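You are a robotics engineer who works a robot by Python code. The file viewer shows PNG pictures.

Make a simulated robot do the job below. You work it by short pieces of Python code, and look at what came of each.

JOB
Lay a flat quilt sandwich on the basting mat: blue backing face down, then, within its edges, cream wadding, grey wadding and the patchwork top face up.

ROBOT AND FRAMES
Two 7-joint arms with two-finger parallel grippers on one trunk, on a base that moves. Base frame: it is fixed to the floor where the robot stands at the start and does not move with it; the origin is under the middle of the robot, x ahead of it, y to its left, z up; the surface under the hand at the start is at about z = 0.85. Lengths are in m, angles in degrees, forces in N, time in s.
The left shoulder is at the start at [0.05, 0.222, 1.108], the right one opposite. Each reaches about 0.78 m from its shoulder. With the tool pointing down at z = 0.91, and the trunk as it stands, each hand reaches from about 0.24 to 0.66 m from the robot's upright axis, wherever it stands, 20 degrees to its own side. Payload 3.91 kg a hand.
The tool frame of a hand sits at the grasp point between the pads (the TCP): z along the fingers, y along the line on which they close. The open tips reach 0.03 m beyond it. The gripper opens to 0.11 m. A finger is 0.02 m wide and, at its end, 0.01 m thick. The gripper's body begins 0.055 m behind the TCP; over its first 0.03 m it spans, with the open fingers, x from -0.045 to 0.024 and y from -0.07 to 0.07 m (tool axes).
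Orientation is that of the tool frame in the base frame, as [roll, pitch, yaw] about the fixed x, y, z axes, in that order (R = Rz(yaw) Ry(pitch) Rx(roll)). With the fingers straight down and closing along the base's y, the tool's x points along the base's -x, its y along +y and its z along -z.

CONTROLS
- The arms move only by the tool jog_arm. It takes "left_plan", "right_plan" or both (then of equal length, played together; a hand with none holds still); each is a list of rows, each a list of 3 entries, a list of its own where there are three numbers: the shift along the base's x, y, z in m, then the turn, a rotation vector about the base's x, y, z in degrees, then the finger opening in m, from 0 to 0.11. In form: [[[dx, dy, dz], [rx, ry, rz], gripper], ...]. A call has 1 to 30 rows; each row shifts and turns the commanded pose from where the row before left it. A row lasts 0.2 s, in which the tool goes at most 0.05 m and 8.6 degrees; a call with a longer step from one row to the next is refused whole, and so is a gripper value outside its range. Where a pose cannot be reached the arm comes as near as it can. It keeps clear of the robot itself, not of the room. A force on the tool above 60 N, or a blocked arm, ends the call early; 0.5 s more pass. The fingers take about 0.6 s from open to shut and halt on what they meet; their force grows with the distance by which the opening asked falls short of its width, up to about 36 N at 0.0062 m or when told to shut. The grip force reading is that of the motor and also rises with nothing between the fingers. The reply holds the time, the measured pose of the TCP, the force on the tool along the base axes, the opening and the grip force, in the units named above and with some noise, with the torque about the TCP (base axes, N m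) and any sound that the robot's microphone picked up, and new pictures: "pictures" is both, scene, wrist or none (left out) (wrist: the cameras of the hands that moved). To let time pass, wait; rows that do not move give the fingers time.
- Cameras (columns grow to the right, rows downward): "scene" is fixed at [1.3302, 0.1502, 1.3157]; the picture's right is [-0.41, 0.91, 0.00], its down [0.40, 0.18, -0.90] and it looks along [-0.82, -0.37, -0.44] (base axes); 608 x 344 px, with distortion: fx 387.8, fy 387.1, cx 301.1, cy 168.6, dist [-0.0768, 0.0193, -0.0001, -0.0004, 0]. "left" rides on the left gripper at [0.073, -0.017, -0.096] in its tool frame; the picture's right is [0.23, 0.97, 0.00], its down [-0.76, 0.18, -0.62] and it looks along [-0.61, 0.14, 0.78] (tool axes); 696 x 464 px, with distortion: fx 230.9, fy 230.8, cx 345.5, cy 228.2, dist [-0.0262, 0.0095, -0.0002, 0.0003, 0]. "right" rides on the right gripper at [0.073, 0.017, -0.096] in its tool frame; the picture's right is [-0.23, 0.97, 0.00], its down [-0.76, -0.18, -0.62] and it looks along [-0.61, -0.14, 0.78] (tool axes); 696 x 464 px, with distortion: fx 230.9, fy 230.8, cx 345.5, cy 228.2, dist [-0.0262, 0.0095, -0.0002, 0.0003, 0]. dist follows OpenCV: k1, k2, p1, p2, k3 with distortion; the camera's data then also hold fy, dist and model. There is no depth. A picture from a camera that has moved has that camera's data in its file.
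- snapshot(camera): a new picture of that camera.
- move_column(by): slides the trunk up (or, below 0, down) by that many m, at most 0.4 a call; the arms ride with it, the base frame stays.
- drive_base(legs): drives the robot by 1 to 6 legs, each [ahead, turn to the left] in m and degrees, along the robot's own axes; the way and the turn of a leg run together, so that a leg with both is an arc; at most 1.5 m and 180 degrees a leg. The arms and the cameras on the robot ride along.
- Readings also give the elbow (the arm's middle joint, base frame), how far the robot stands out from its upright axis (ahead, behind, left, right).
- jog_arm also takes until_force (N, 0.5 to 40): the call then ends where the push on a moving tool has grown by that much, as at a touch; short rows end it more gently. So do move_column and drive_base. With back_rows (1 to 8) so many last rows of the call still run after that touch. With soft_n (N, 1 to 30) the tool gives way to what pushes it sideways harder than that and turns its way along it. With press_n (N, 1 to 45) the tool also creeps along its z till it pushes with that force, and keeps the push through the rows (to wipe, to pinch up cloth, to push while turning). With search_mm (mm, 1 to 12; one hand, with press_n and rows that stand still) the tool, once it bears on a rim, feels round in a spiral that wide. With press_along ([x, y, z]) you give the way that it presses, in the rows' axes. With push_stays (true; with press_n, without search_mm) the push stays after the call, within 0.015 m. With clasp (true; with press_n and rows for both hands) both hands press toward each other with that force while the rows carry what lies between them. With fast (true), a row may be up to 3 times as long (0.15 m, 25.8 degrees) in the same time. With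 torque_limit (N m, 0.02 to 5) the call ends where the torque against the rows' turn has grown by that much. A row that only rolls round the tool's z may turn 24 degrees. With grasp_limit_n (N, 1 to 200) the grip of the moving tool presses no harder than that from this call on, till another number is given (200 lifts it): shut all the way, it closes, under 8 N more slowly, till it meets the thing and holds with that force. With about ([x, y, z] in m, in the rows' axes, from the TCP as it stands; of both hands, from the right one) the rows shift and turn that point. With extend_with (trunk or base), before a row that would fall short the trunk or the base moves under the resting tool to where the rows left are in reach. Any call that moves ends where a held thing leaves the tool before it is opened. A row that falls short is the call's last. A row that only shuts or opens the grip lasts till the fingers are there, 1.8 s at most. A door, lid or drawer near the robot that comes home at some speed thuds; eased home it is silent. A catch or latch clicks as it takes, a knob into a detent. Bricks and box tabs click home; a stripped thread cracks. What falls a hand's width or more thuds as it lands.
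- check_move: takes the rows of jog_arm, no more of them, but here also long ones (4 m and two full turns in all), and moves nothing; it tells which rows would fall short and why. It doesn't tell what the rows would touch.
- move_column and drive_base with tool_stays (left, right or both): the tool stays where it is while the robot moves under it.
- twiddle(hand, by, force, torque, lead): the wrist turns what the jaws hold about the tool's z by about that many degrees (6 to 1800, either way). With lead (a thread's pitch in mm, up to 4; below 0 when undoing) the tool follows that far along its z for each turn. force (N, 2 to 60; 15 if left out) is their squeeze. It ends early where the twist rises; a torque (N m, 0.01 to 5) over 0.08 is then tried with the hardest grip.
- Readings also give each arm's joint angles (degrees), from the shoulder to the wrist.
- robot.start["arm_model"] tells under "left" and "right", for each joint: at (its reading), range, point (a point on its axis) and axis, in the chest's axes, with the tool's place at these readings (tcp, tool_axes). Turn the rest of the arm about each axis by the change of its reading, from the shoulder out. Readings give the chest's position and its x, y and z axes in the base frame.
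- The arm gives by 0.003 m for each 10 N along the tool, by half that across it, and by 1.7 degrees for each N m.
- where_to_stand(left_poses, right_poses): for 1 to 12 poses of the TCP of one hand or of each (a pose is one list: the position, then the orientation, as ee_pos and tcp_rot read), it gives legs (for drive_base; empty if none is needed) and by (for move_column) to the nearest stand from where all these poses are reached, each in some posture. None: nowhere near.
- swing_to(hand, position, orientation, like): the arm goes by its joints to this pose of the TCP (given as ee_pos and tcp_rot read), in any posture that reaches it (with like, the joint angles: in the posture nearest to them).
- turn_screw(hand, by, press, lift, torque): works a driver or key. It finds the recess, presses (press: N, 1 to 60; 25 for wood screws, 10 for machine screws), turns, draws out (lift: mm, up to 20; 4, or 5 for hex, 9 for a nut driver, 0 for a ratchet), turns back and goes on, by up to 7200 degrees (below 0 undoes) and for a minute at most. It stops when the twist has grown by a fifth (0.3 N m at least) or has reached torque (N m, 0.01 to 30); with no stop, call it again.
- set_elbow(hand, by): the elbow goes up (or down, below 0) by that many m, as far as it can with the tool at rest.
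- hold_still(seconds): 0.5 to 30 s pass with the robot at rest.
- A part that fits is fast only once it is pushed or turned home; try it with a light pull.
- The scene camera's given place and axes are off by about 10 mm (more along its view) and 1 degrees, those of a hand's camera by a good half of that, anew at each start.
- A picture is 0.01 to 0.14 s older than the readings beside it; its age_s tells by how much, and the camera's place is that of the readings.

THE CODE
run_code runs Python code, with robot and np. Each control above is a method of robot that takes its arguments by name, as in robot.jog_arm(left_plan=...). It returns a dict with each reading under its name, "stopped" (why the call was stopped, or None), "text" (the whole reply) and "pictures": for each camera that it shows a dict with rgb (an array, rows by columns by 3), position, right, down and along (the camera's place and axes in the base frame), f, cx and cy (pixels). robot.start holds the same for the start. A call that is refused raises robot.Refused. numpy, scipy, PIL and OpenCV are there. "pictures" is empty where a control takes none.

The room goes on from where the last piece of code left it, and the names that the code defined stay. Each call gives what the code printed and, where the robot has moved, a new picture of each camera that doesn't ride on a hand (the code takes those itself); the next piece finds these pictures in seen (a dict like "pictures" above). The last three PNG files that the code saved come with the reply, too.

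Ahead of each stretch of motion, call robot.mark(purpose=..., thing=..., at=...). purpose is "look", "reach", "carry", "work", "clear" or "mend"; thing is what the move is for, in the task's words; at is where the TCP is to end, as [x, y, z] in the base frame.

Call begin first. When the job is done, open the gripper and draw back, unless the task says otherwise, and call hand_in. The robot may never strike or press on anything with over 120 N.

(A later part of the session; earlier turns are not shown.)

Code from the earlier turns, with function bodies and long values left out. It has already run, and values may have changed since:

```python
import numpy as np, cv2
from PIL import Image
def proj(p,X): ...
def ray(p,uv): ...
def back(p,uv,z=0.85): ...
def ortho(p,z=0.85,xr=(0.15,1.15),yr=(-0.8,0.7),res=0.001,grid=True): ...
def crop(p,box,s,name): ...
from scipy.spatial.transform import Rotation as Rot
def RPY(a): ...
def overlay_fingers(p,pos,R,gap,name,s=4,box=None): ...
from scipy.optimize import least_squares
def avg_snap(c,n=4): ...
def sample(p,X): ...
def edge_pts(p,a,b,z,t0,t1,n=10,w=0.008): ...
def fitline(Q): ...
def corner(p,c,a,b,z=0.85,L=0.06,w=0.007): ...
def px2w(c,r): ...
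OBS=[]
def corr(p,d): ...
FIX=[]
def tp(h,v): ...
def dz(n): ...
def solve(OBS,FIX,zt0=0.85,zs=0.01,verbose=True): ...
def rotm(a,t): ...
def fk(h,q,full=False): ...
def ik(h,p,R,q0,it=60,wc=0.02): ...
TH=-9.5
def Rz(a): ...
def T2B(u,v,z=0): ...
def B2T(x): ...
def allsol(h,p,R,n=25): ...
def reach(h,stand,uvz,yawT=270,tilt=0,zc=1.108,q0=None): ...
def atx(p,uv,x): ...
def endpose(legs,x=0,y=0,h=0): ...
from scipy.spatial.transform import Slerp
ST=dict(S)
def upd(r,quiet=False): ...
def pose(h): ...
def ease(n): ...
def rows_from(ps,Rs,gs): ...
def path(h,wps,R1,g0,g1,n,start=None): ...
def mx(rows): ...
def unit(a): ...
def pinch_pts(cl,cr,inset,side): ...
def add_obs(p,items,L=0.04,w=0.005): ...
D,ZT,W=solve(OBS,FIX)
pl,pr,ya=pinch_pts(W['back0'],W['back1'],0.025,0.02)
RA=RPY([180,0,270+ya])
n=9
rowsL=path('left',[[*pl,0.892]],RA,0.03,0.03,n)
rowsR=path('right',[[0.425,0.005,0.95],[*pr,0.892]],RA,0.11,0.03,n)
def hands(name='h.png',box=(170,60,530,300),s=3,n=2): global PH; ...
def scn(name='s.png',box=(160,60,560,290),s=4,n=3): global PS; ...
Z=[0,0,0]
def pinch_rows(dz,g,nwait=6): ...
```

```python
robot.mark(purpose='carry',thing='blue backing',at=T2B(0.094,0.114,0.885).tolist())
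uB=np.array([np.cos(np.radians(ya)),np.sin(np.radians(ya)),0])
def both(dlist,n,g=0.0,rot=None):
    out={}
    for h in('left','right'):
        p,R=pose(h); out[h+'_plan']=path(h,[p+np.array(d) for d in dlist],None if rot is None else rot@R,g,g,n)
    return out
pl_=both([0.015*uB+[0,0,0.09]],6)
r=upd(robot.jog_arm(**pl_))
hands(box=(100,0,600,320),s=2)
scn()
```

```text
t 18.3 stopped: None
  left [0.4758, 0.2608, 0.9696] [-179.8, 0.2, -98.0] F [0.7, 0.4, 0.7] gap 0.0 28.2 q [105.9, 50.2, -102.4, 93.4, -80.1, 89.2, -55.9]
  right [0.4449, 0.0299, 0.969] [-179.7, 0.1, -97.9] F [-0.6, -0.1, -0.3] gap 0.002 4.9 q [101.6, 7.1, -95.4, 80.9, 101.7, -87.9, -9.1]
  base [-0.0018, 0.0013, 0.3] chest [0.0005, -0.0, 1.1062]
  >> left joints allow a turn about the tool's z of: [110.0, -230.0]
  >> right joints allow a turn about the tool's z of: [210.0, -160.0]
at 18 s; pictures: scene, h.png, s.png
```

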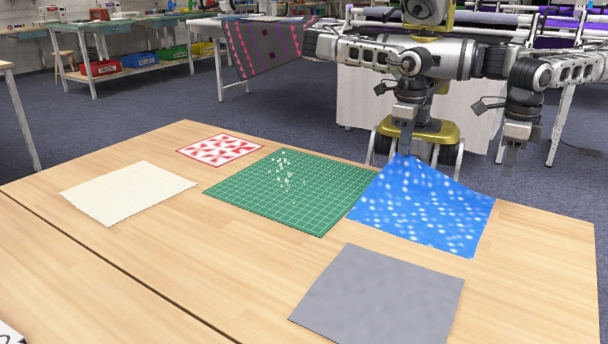

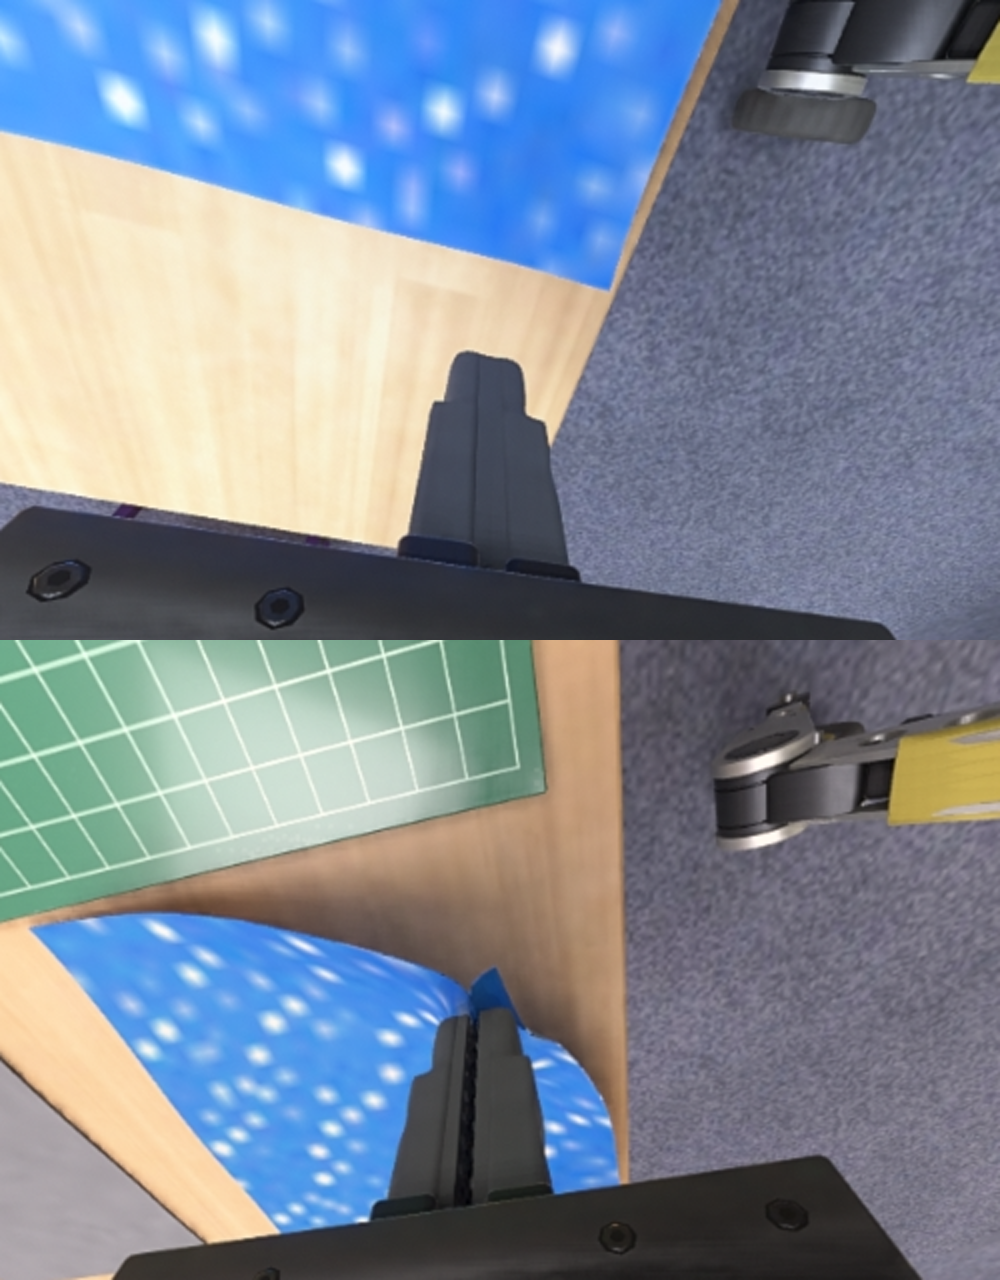

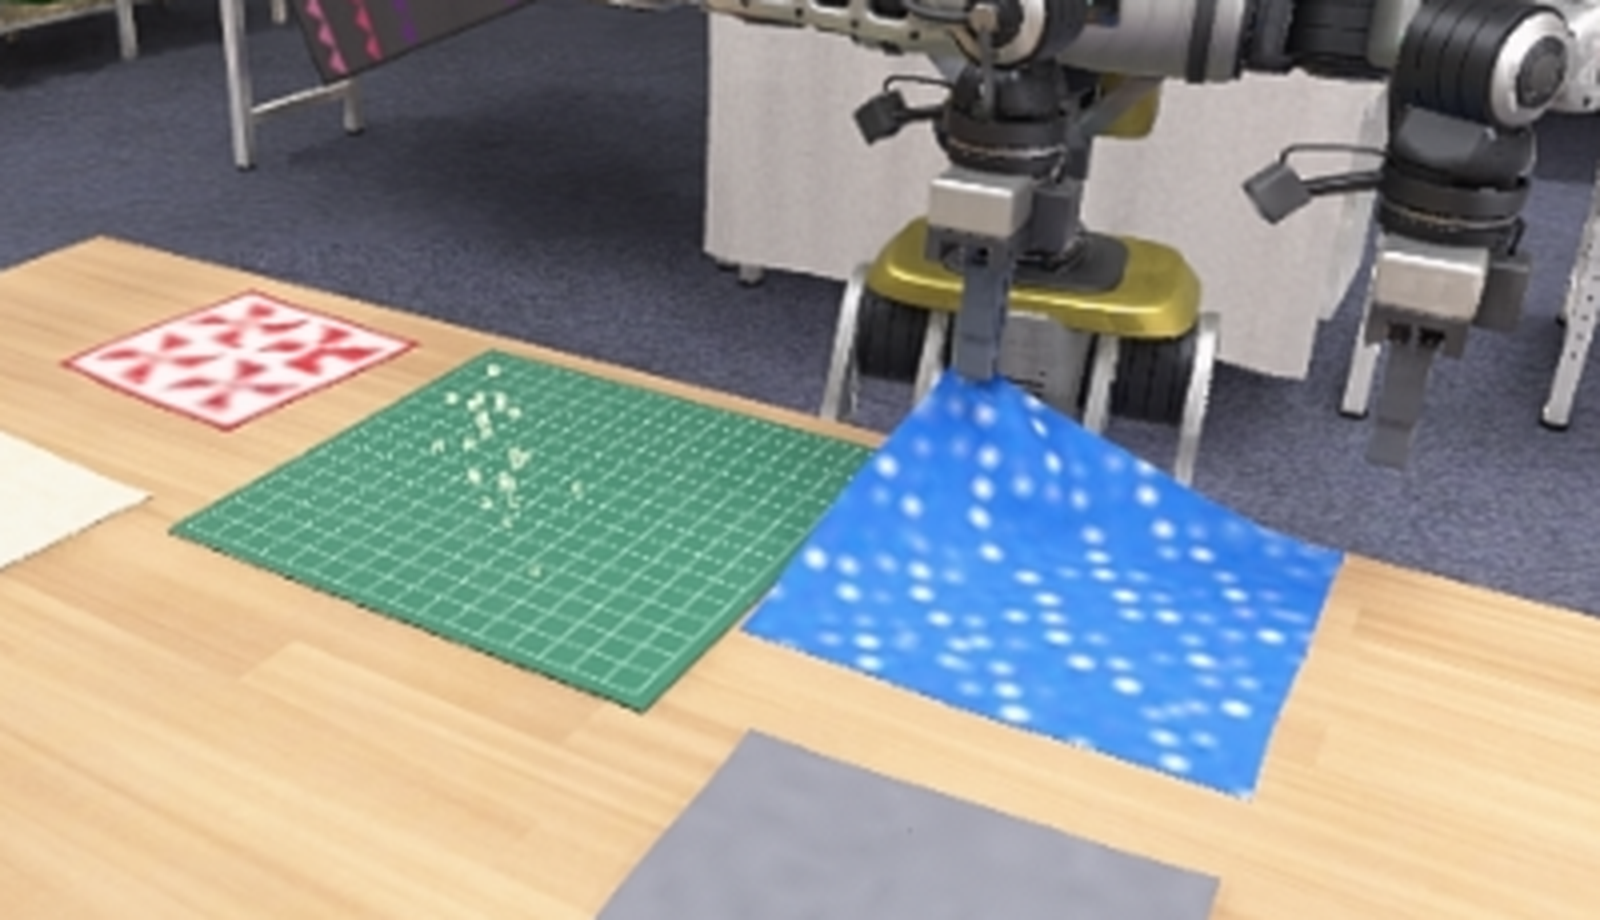

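```python
ZT=0.850
q=corr(PH['left'],D['left'])
def tool_xy(h,X):
    p,R=pose(h);return ((np.array(X)-p)@R).round(4)
# where the edge was at the first try
qh=dict(q);qh['position']=q['position']+np.array([0.4626,0.2625,0.8925])-pose('left')[0]
E=back(qh,(np.array([(742,0),(680,175),(632,365),(575,450),(440,418)])+.5)/3-.5+[170,60],0.851)
print(((E-[0.4626,0.2625,0.851])@RA).round(4))
print(back(q,(np.array([(608,290),(665,140),(722,0),(300,210),(0,131)])+.5)/2-.5+[100,0],0.851).round(4))
ps=corr(PS,D['scene'])
print(back(ps,(np.array([(1345,553),(1252,800),(742,627),(1260,528)])+.5)/4-.5+[160,60],0.851).round(4))
Image.fromarray(np.hstack([ortho(q,0.851,(0.35,0.75),(-0.1,0.35),0.0006),ortho(ps,0.851,(0.35,0.75),(-0.1,0.35),0.0006)])).save('a.png')
crop(PH['right'],(290,130,420,230),10,'b.png')
```

```text
[[ 0.0692  0.0186  0.    ]
 [ 0.0435  0.0181  0.    ]
 [ 0.0067  0.0213  0.    ]
 [-0.0163  0.0154  0.    ]
 [-0.0146 -0.0155 -0.    ]]
[[0.4229 0.2584 0.851 ]
 [0.4149 0.2015 0.851 ]
 [0.4084 0.1632 0.851 ]
 [0.5544 0.2367 0.851 ]
 [0.6603 0.2187 0.851 ]]
[[ 0.423   0.2594  0.851 ]
 [ 0.6894  0.2156  0.851 ]
 [ 0.6431 -0.0501  0.851 ]
 [ 0.4109  0.2102  0.851 ]]
at 18 s; pictures: a.png, b.png
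```

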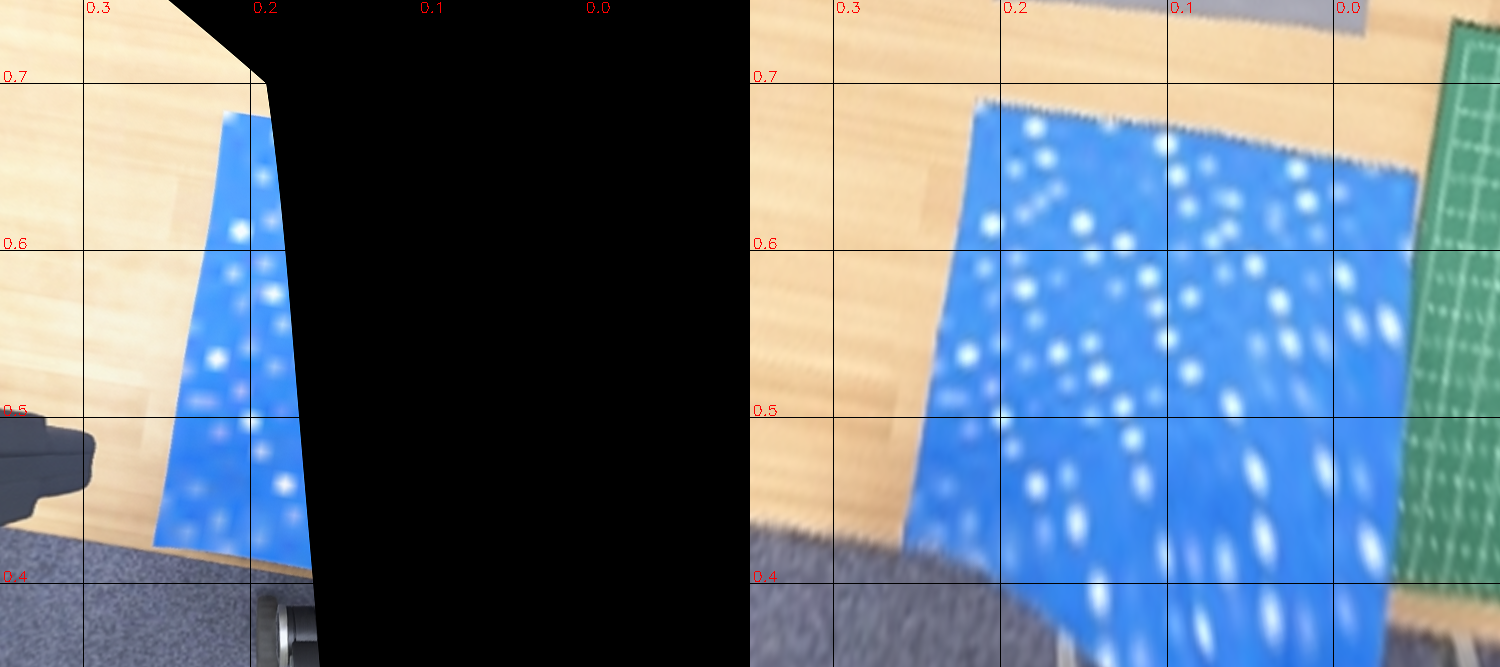

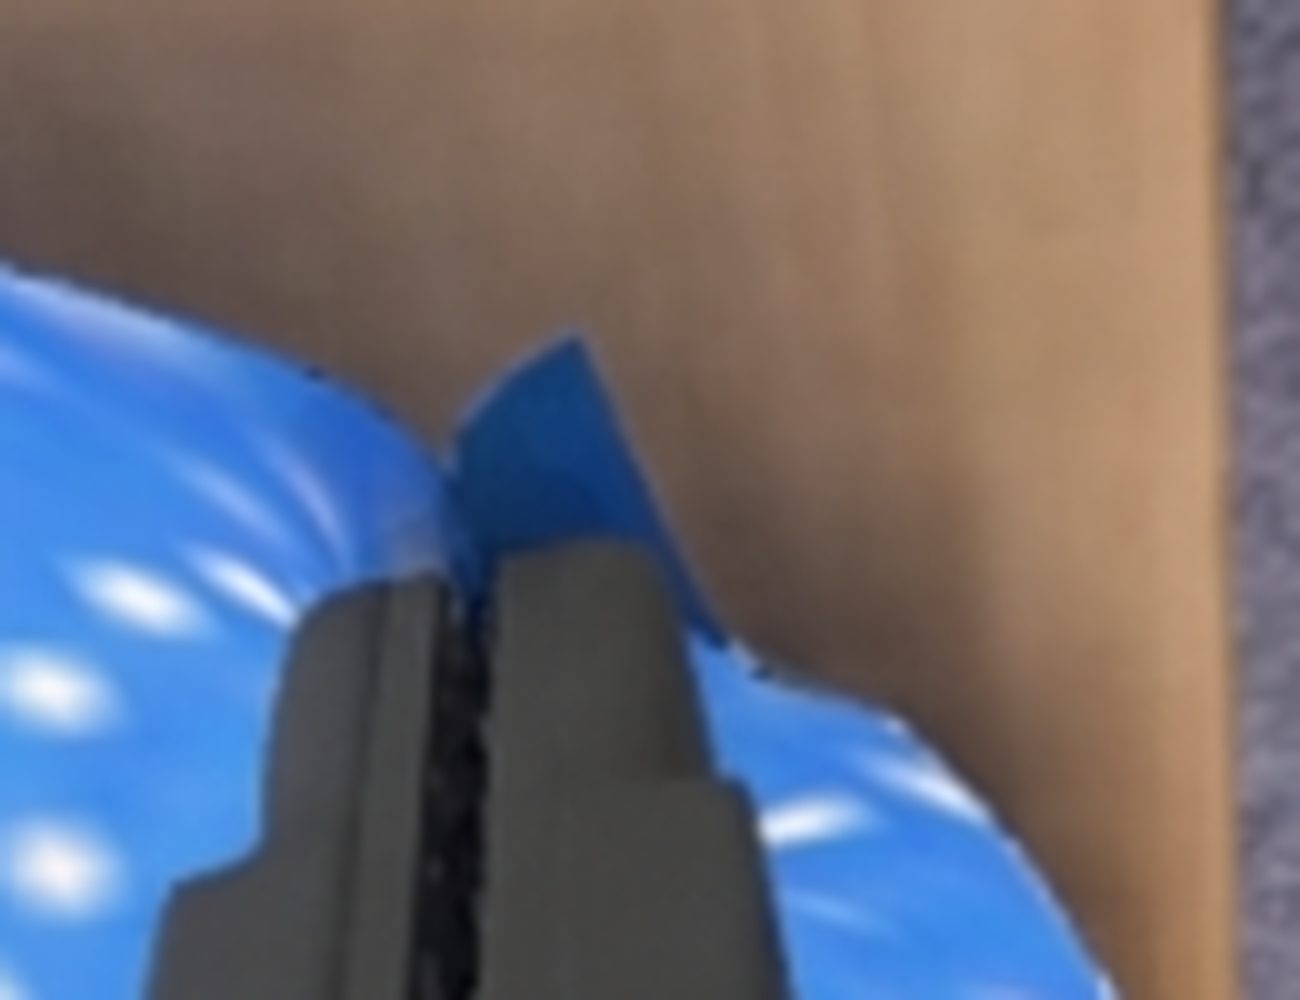

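```python
r=robot.snapshot(camera='left');print(r.keys())
def refresh(n=5):
    rs=[robot.snapshot(camera='scene') for _ in range(n)]
    if 'left_ee_pos' not in rs[0]: return False
    for h in('left','right'):
        ST[h+'_ee_pos']=np.mean([r[h+'_ee_pos'] for r in rs],0).round(5).tolist()
        ST[h+'_tcp_rot']=Rot.from_euler('xyz',[r[h+'_tcp_rot'] for r in rs],degrees=True).mean().as_euler('xyz',degrees=True).round(3).tolist()
    return True
print(refresh(), ST['left_ee_pos'],ST['left_tcp_rot'],ST['right_ee_pos'],ST['right_tcp_rot'])
pp=[robot.snapshot(camera='left')['pictures']['left'] for _ in range(4)]
for p in pp: print(p['position'],p['along'])
```

```text
dict_keys(['stopped', 'text', 'taken', 'pictures'])
False [0.4758, 0.2608, 0.9696] [-179.8, 0.2, -98.0] [0.4449, 0.0299, 0.969] [-179.7, 0.1, -97.9]
[0.4835 0.1861 1.0641] [-0.0544  0.6212 -0.7818]
[0.4835 0.1861 1.0641] [-0.0544  0.6212 -0.7818]
[0.4835 0.1861 1.0641] [-0.0544  0.6212 -0.7818]
[0.4835 0.1861 1.0641] [-0.0544  0.6212 -0.7818]
at 18 s; pictures: none, as the robot has not moved
```

```python
c0=np.array([0.423,0.2588]);a=-9.0
u_=np.array([np.cos(np.radians(a)),np.sin(np.radians(a))]);v_=np.array([-u_[1],u_[0]])
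pl2=c0+0.029*u_-0.021*v_
robot.mark(purpose='mend',thing='blue backing',at=[*pl2.tolist(),0.881])
rows=path('left',[[*pl2,0.886]],RPY([180,0,270+a]),0.032,0.032,6)
print(robot.check_move(left_plan=rows)['text'])
r=upd(robot.jog_arm(left_plan=rows))
hands()
def overlay(c,z=0.851,box=(250,110,450,240),s=6):
    q=corr(PH[c],D[c]);p,R=pose(c);g=ST[c+'_finger_gap']
    im=cv2.resize(PH[c]['rgb'][box[1]:box[3],box[0]:box[2]],None,fx=s,fy=s,interpolation=cv2.INTER_CUBIC)
    for sy in(-1,1):
        X=np.array([p+R@np.array([dx,sy*(g/2+dy),0.03]) for dx,dy in((-.01,0),(.01,0),(.01,.01),(-.01,.01))]);X[:,2]=z
        cv2.polylines(im,[((proj(q,X)-box[:2]+.5)*s-.5).round().astype(np.int32)],True,(255,0,0),1)
    return im
Image.fromarray(overlay('left')).save('a.png')
```

```text
every row is in reach
t 19.9 stopped: None
  left [0.449, 0.2319, 0.8856] [-179.9, 0.3, -98.8] F [-0.7, -0.6, 0.4] gap 0.0321 0.0 q [97.7, 50.0, -106.4, 101.7, -87.5, 78.8, -48.1]
  right [0.4448, 0.03, 0.9692] [-179.7, 0.1, -97.9] F [-1.0, 0.7, -0.5] gap 0.002 4.5 q [101.3, 7.0, -95.6, 81.0, 101.5, -87.6, -9.0]
  base [-0.0018, 0.0013, 0.3] chest [-0.0002, 0.0, 1.1097]
  >> left joints allow a turn about the tool's z of: [120.0, -220.0]
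at 20 s; pictures: scene, h.png, a.png
```

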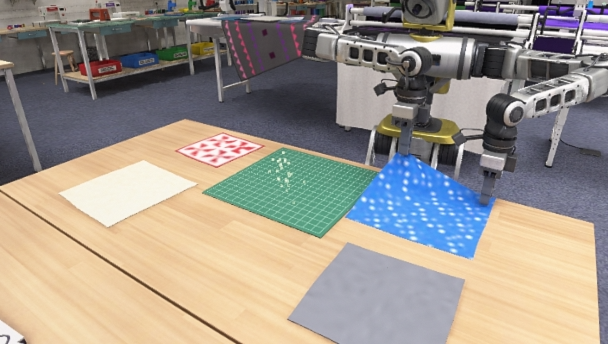

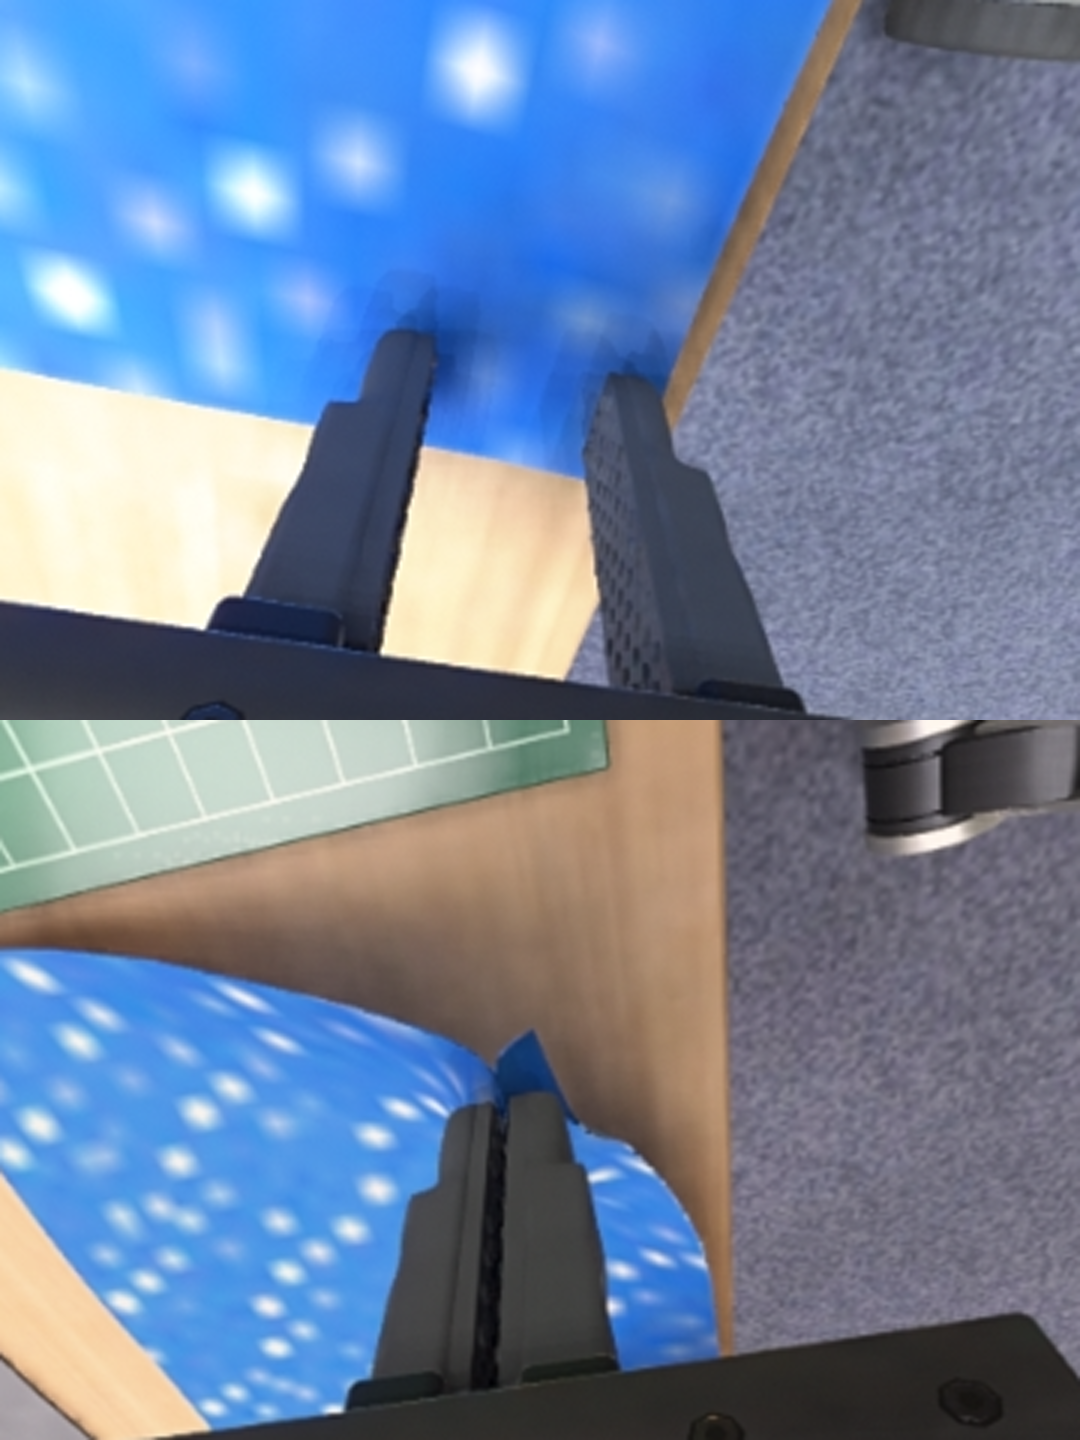

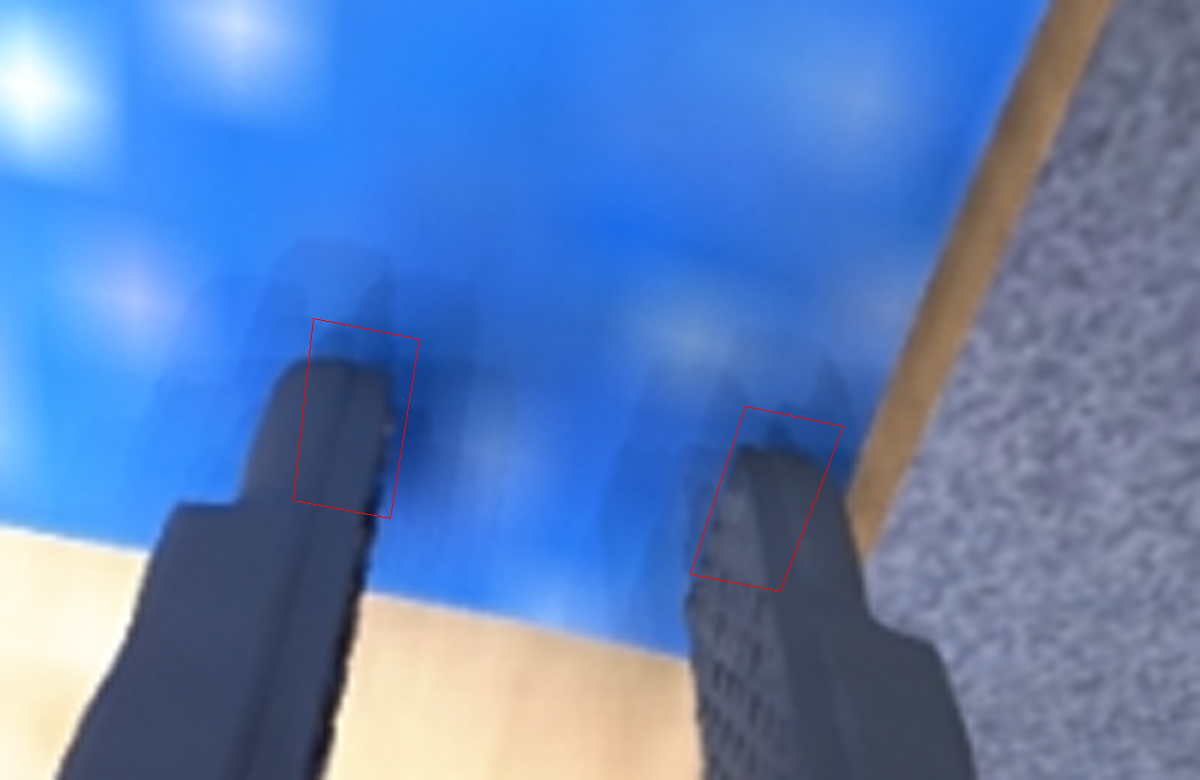

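```python
r=upd(robot.jog_arm(left_plan=[[[0,0,-0.003],Z,0.032]]+[[Z,Z,0.032]]*5+[[Z,Z,0.0]],press_n=7))
hands()
```

```text
t 26.3 stopped: None
  left [0.451, 0.2324, 0.8809] [-179.8, 0.0, -98.8] F [-0.8, 0.0, 6.5] gap 0.0022 4.8 q [96.8, 50.0, -106.2, 101.4, -88.0, 78.2, -48.3]
  right [0.4446, 0.0297, 0.9693] [-179.7, 0.2, -97.9] F [0.0, -0.4, 0.5] gap 0.002 4.9 q [101.3, 7.0, -95.6, 81.0, 101.5, -87.6, -9.0]
  base [-0.0018, 0.0013, 0.3] chest [-0.0005, -0.0003, 1.1097]
  >> left joints allow a turn about the tool's z of: [120.0, -220.0]
at 26 s; pictures: scene, h.png
```

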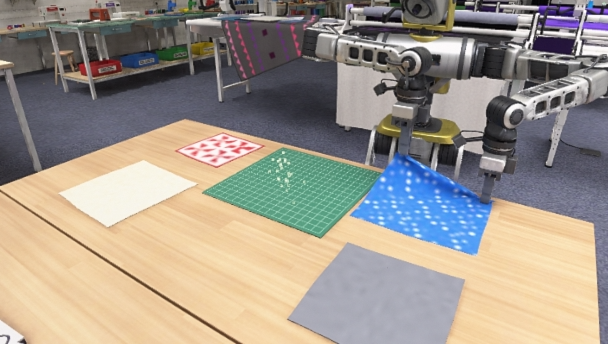

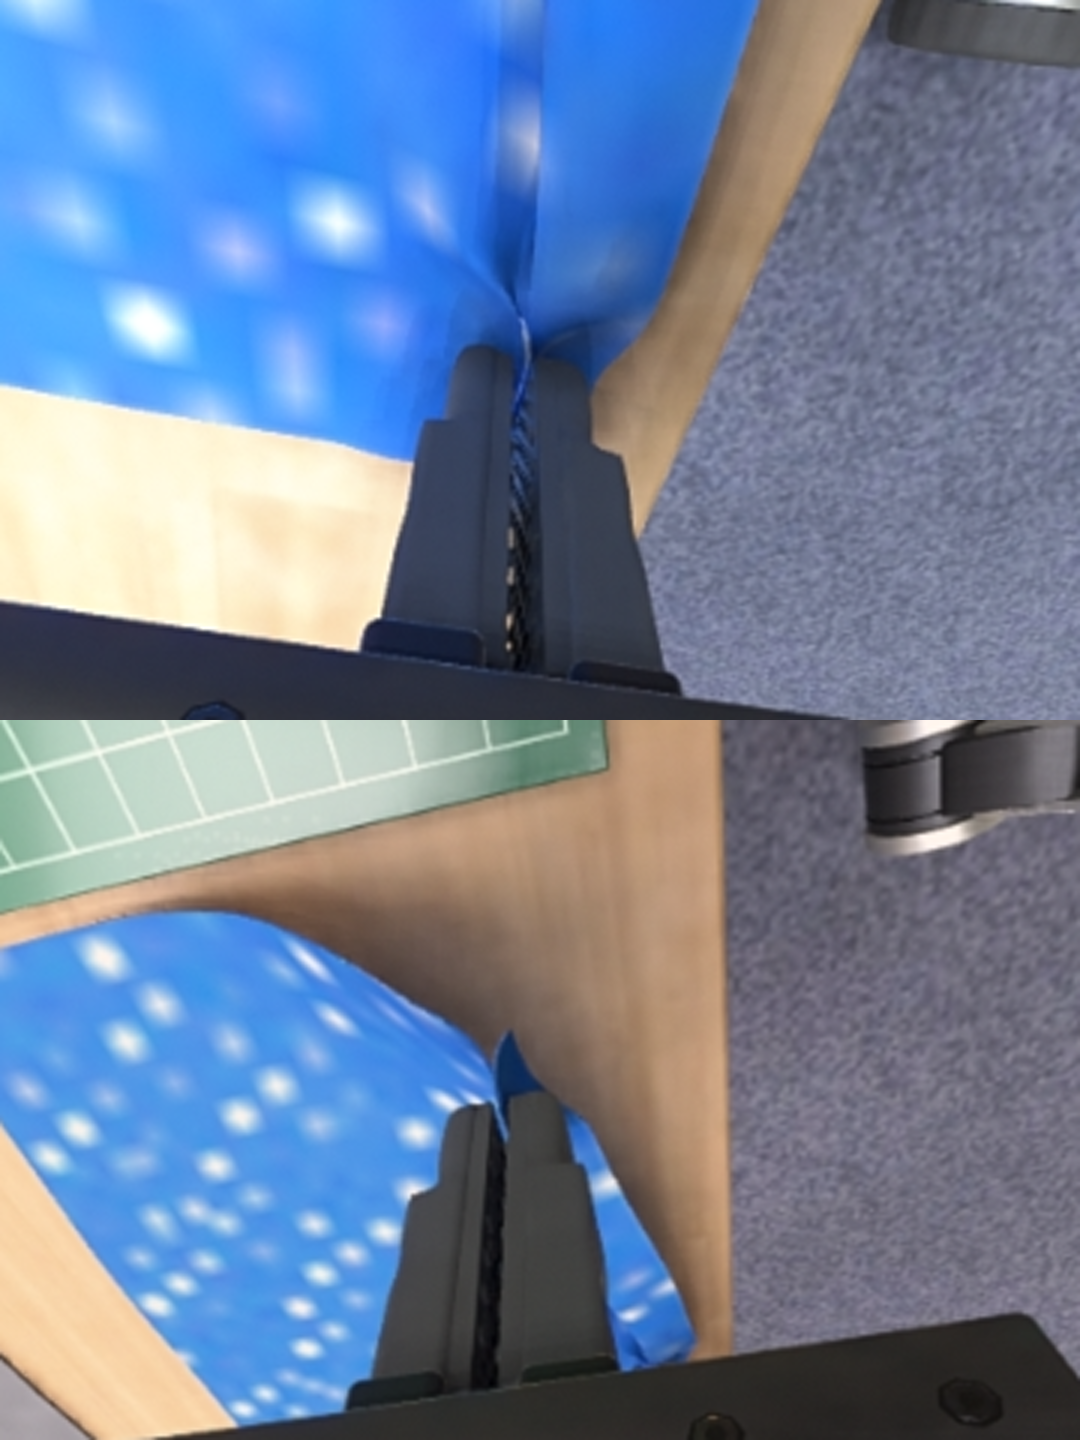

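```python
R270=RPY([180,0,270])
n=14
rowsL=path('left',[[0.472,0.248,0.99],[0.46,0.225,1.105],[0.41,0.175,1.14],[0.345,0.113,1.145]],R270,0,0,n)
def positions(h,rows): return pose(h)[0]+np.cumsum([r[0] for r in rows],0)
PL=positions('left',rowsL)
# right hand follows at a fixed distance
pR0,RR0=pose('right');s=ease(n)[1:]
PR=[]
for p,t in zip(PL,s):
    dzr=max(0,pR0[2]-p[2]+0.01*min(1,t*4)) if p[2]<pR0[2]+0.01 else 0
    ang=np.radians(-1.8*(1-min(1,t*4))-7*np.sin(np.pi*min(1,t))**0.5*(1-t))
    Lh=np.sqrt((0.222+0.003*min(1,t*3))**2-dzr**2)
    PR.append(p+[Lh*np.sin(ang),-Lh*np.cos(ang),dzr])
PR=np.array([pR0]+PR)
rowsR=rows_from(PR,Slerp([0,1],Rot.from_matrix([RR0,R270]))(np.clip(ease(n),0,1)).as_matrix(),np.zeros(n+1))
print(np.hstack([PL,PR[1:]]).round(3),mx(rowsL),mx(rowsR))
print(robot.check_move(left_plan=rowsL,right_plan=rowsR)['text'])
```

```text
[[ 4.540e-01  2.350e-01  8.920e-01  4.400e-01  2.700e-02  9.700e-01]
 [ 4.590e-01  2.390e-01  9.150e-01  4.420e-01  2.500e-02  9.730e-01]
 [ 4.650e-01  2.440e-01  9.460e-01  4.470e-01  2.300e-02  9.760e-01]
 [ 4.710e-01  2.470e-01  9.790e-01  4.530e-01  2.400e-02  9.790e-01]
 [ 4.740e-01  2.480e-01  1.013e+00  4.570e-01  2.400e-02  1.013e+00]
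 [ 4.740e-01  2.450e-01  1.048e+00  4.590e-01  2.000e-02  1.048e+00]
 [ 4.700e-01  2.370e-01  1.080e+00  4.560e-01  1.300e-02  1.080e+00]
 [ 4.590e-01  2.240e-01  1.106e+00  4.480e-01 -1.000e-03  1.106e+00]
 [ 4.410e-01  2.050e-01  1.125e+00  4.320e-01 -2.000e-02  1.125e+00]
 [ 4.180e-01  1.830e-01  1.137e+00  4.120e-01 -4.200e-02  1.137e+00]
 [ 3.950e-01  1.600e-01  1.143e+00  3.910e-01 -6.500e-02  1.143e+00]
 [ 3.710e-01  1.380e-01  1.145e+00  3.700e-01 -8.700e-02  1.145e+00]
 [ 3.530e-01  1.210e-01  1.145e+00  3.530e-01 -1.040e-01  1.145e+00]
 [ 3.450e-01  1.130e-01  1.145e+00  3.450e-01 -1.120e-01  1.145e+00]] (np.float64(0.0348), np.float64(0.72)) (np.float64(0.0349), np.float64(0.65))
every row is in reach
at 26 s; pictures: scene
```

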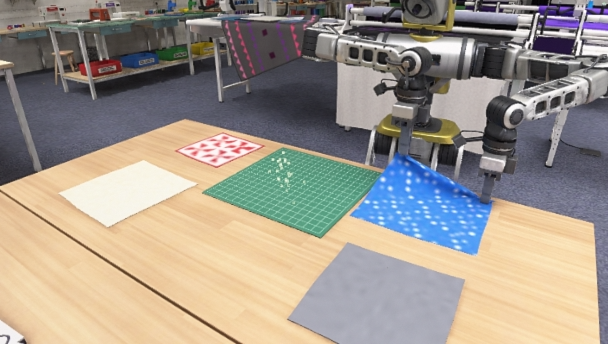

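```python
robot.mark(purpose='carry',thing='blue backing',at=T2B(0.094,0.113,0.885).tolist())
r=upd(robot.jog_arm(left_plan=rowsL,right_plan=rowsR))
hands(box=(0,0,696,330),s=2)
scn(box=(230,0,530,220),s=4)
```

```text
t 29.5 stopped: None
  left [0.3429, 0.1137, 1.1422] [179.7, 0.0, -90.2] F [0.1, -1.9, -0.5] gap 0.0017 36.1 q [129.3, 35.3, -92.5, 105.8, -53.0, 100.5, -17.0]
  right [0.3453, -0.1105, 1.1457] [-179.9, -0.1, -89.8] F [0.1, 0.8, -0.1] gap 0.002 4.5 q [121.9, 34.3, -83.2, 104.9, 122.9, -105.8, -13.3]
  base [-0.0018, 0.0013, 0.3] chest [-0.0006, -0.0001, 1.109]
  >> left joints allow a turn about the tool's z of: [160.0, -220.0]
  >> right joints allow a turn about the tool's z of: [220.0, -160.0]
at 31 s; pictures: scene, h.png, s.png
```

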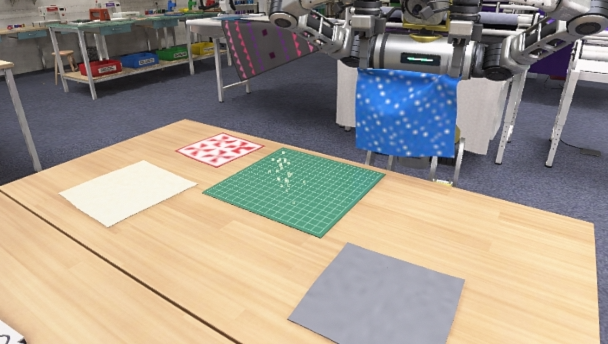

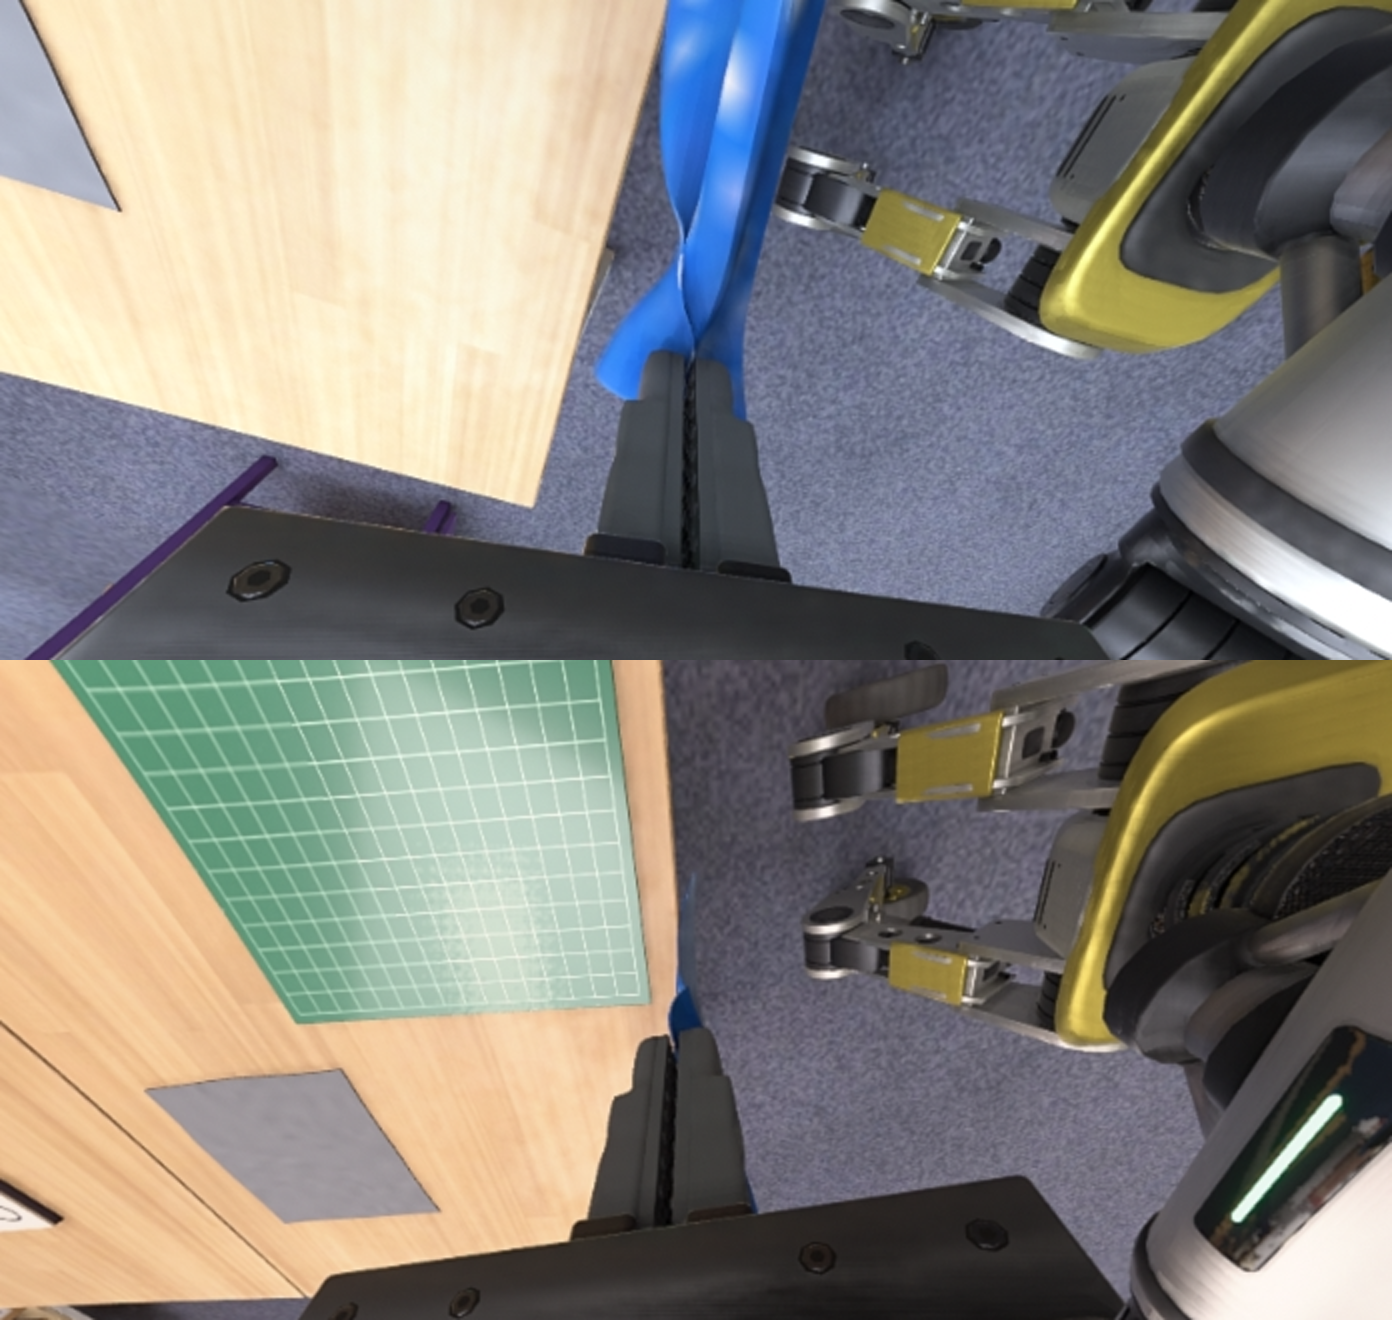

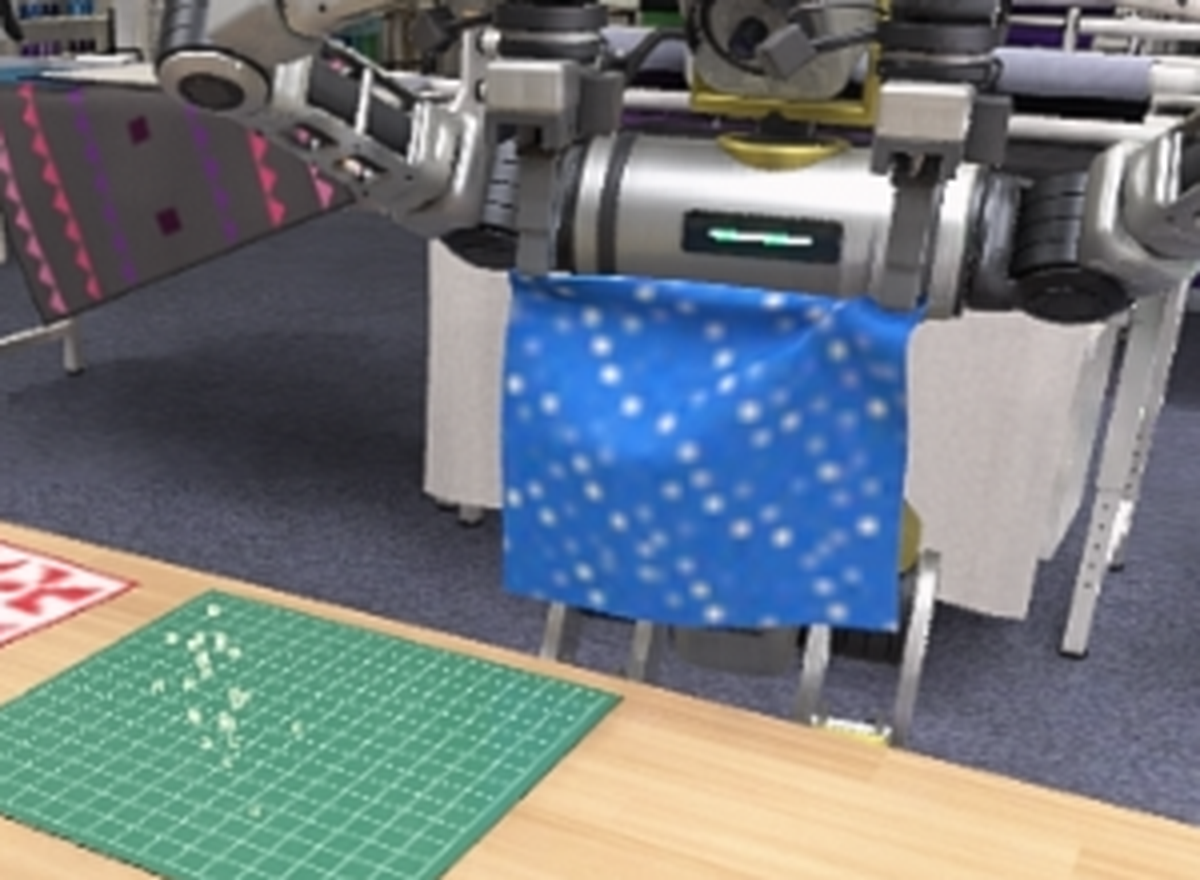

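```python
ps=corr(PS,D['scene'])
for uv in[(505,590),(897,632),(510,272),(925,305)]: print(atx(ps,(np.array(uv)+.5)/4-.5+[230,0],0.345))
crop(PH['right'],(310,90,390,220),8,'a.png')
def base_T():
    x,y,h=ST['robot x, y, heading'];return (*B2T([x,y]),h-TH)
b0=base_T();print(b0)
def f(x):
    e=endpose([[0.02,x[0]],[x[1],0],[0.05,x[2]]],*b0);return [e[0]+0.45,e[1]+0.01,e[2]*0.01]
x=least_squares(f,[-60,0.1,50]).x;legs=[[0.02,round(x[0],1)],[round(x[1],3),0],[0.05,round(x[2],1)]];print(legs)
```

```text
[ 0.345 -0.117  0.888]
[0.345 0.147 0.904]
[ 0.345 -0.127  1.111]
[0.345 0.13  1.115]
(np.float64(-0.5686968515735132), np.float64(0.12068311711718335), 9.8)
[[0.02, np.float64(-68.7)], [np.float64(0.116), 0], [0.05, np.float64(58.9)]]
at 31 s; pictures: a.png
```

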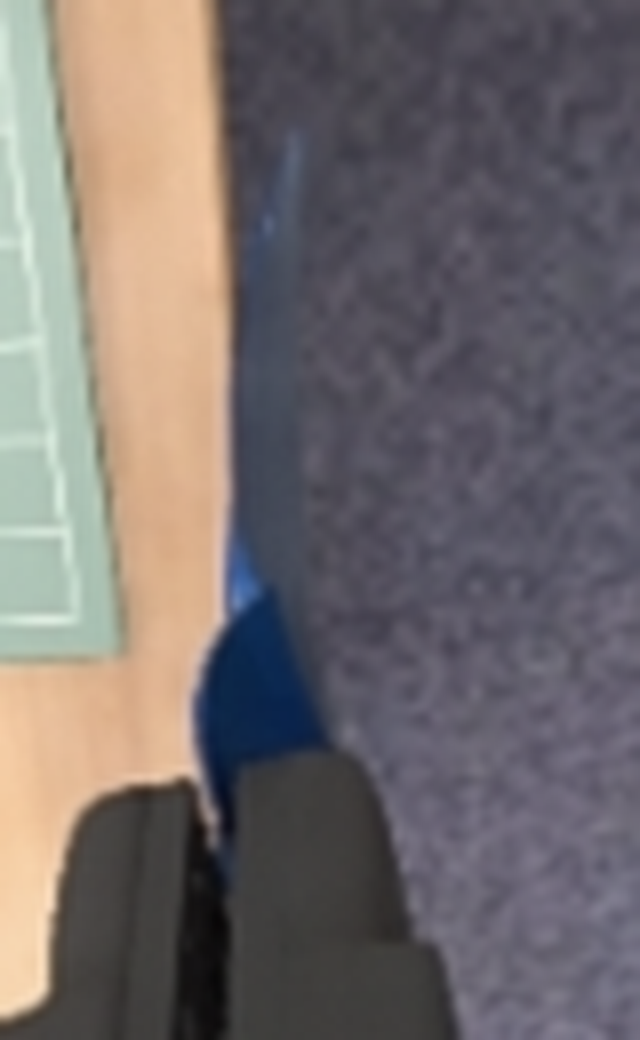

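```python
robot.mark(purpose='carry',thing='blue backing',at=T2B(0.094,0.113,0.885).tolist())
r=upd(robot.drive_base(legs=[[float(a),float(b)] for a,b in legs]))
print(base_T(),[B2T(pose(h)[0]).round(4) for h in('left','right')])
hands(box=(0,0,696,330),s=2)
scn(box=(170,0,470,250),s=4)
```

```text
t 37.9 stopped: None
  left [0.452, -0.093, 1.1409] [179.8, -0.1, -99.9] F [-0.4, -0.4, -0.3] gap 0.0017 36.1 q [130.3, 35.4, -93.6, 105.8, -52.4, 99.7, -17.6]
  right [0.4182, -0.3152, 1.1452] [179.8, -0.1, -99.1] F [-0.2, 2.0, -0.2] gap 0.002 4.2 q [122.7, 34.2, -84.2, 104.4, 123.3, -105.5, -14.2]
  base [0.0909, -0.149, -9.5] chest [0.0952, -0.1487, 1.1075]
(np.float64(-0.45246152115015204), np.float64(-0.012255695730577693), 0.0) [array([-0.1056,  0.1026]), array([-0.1022, -0.1222])]
at 39 s; pictures: scene, h.png, s.png
```

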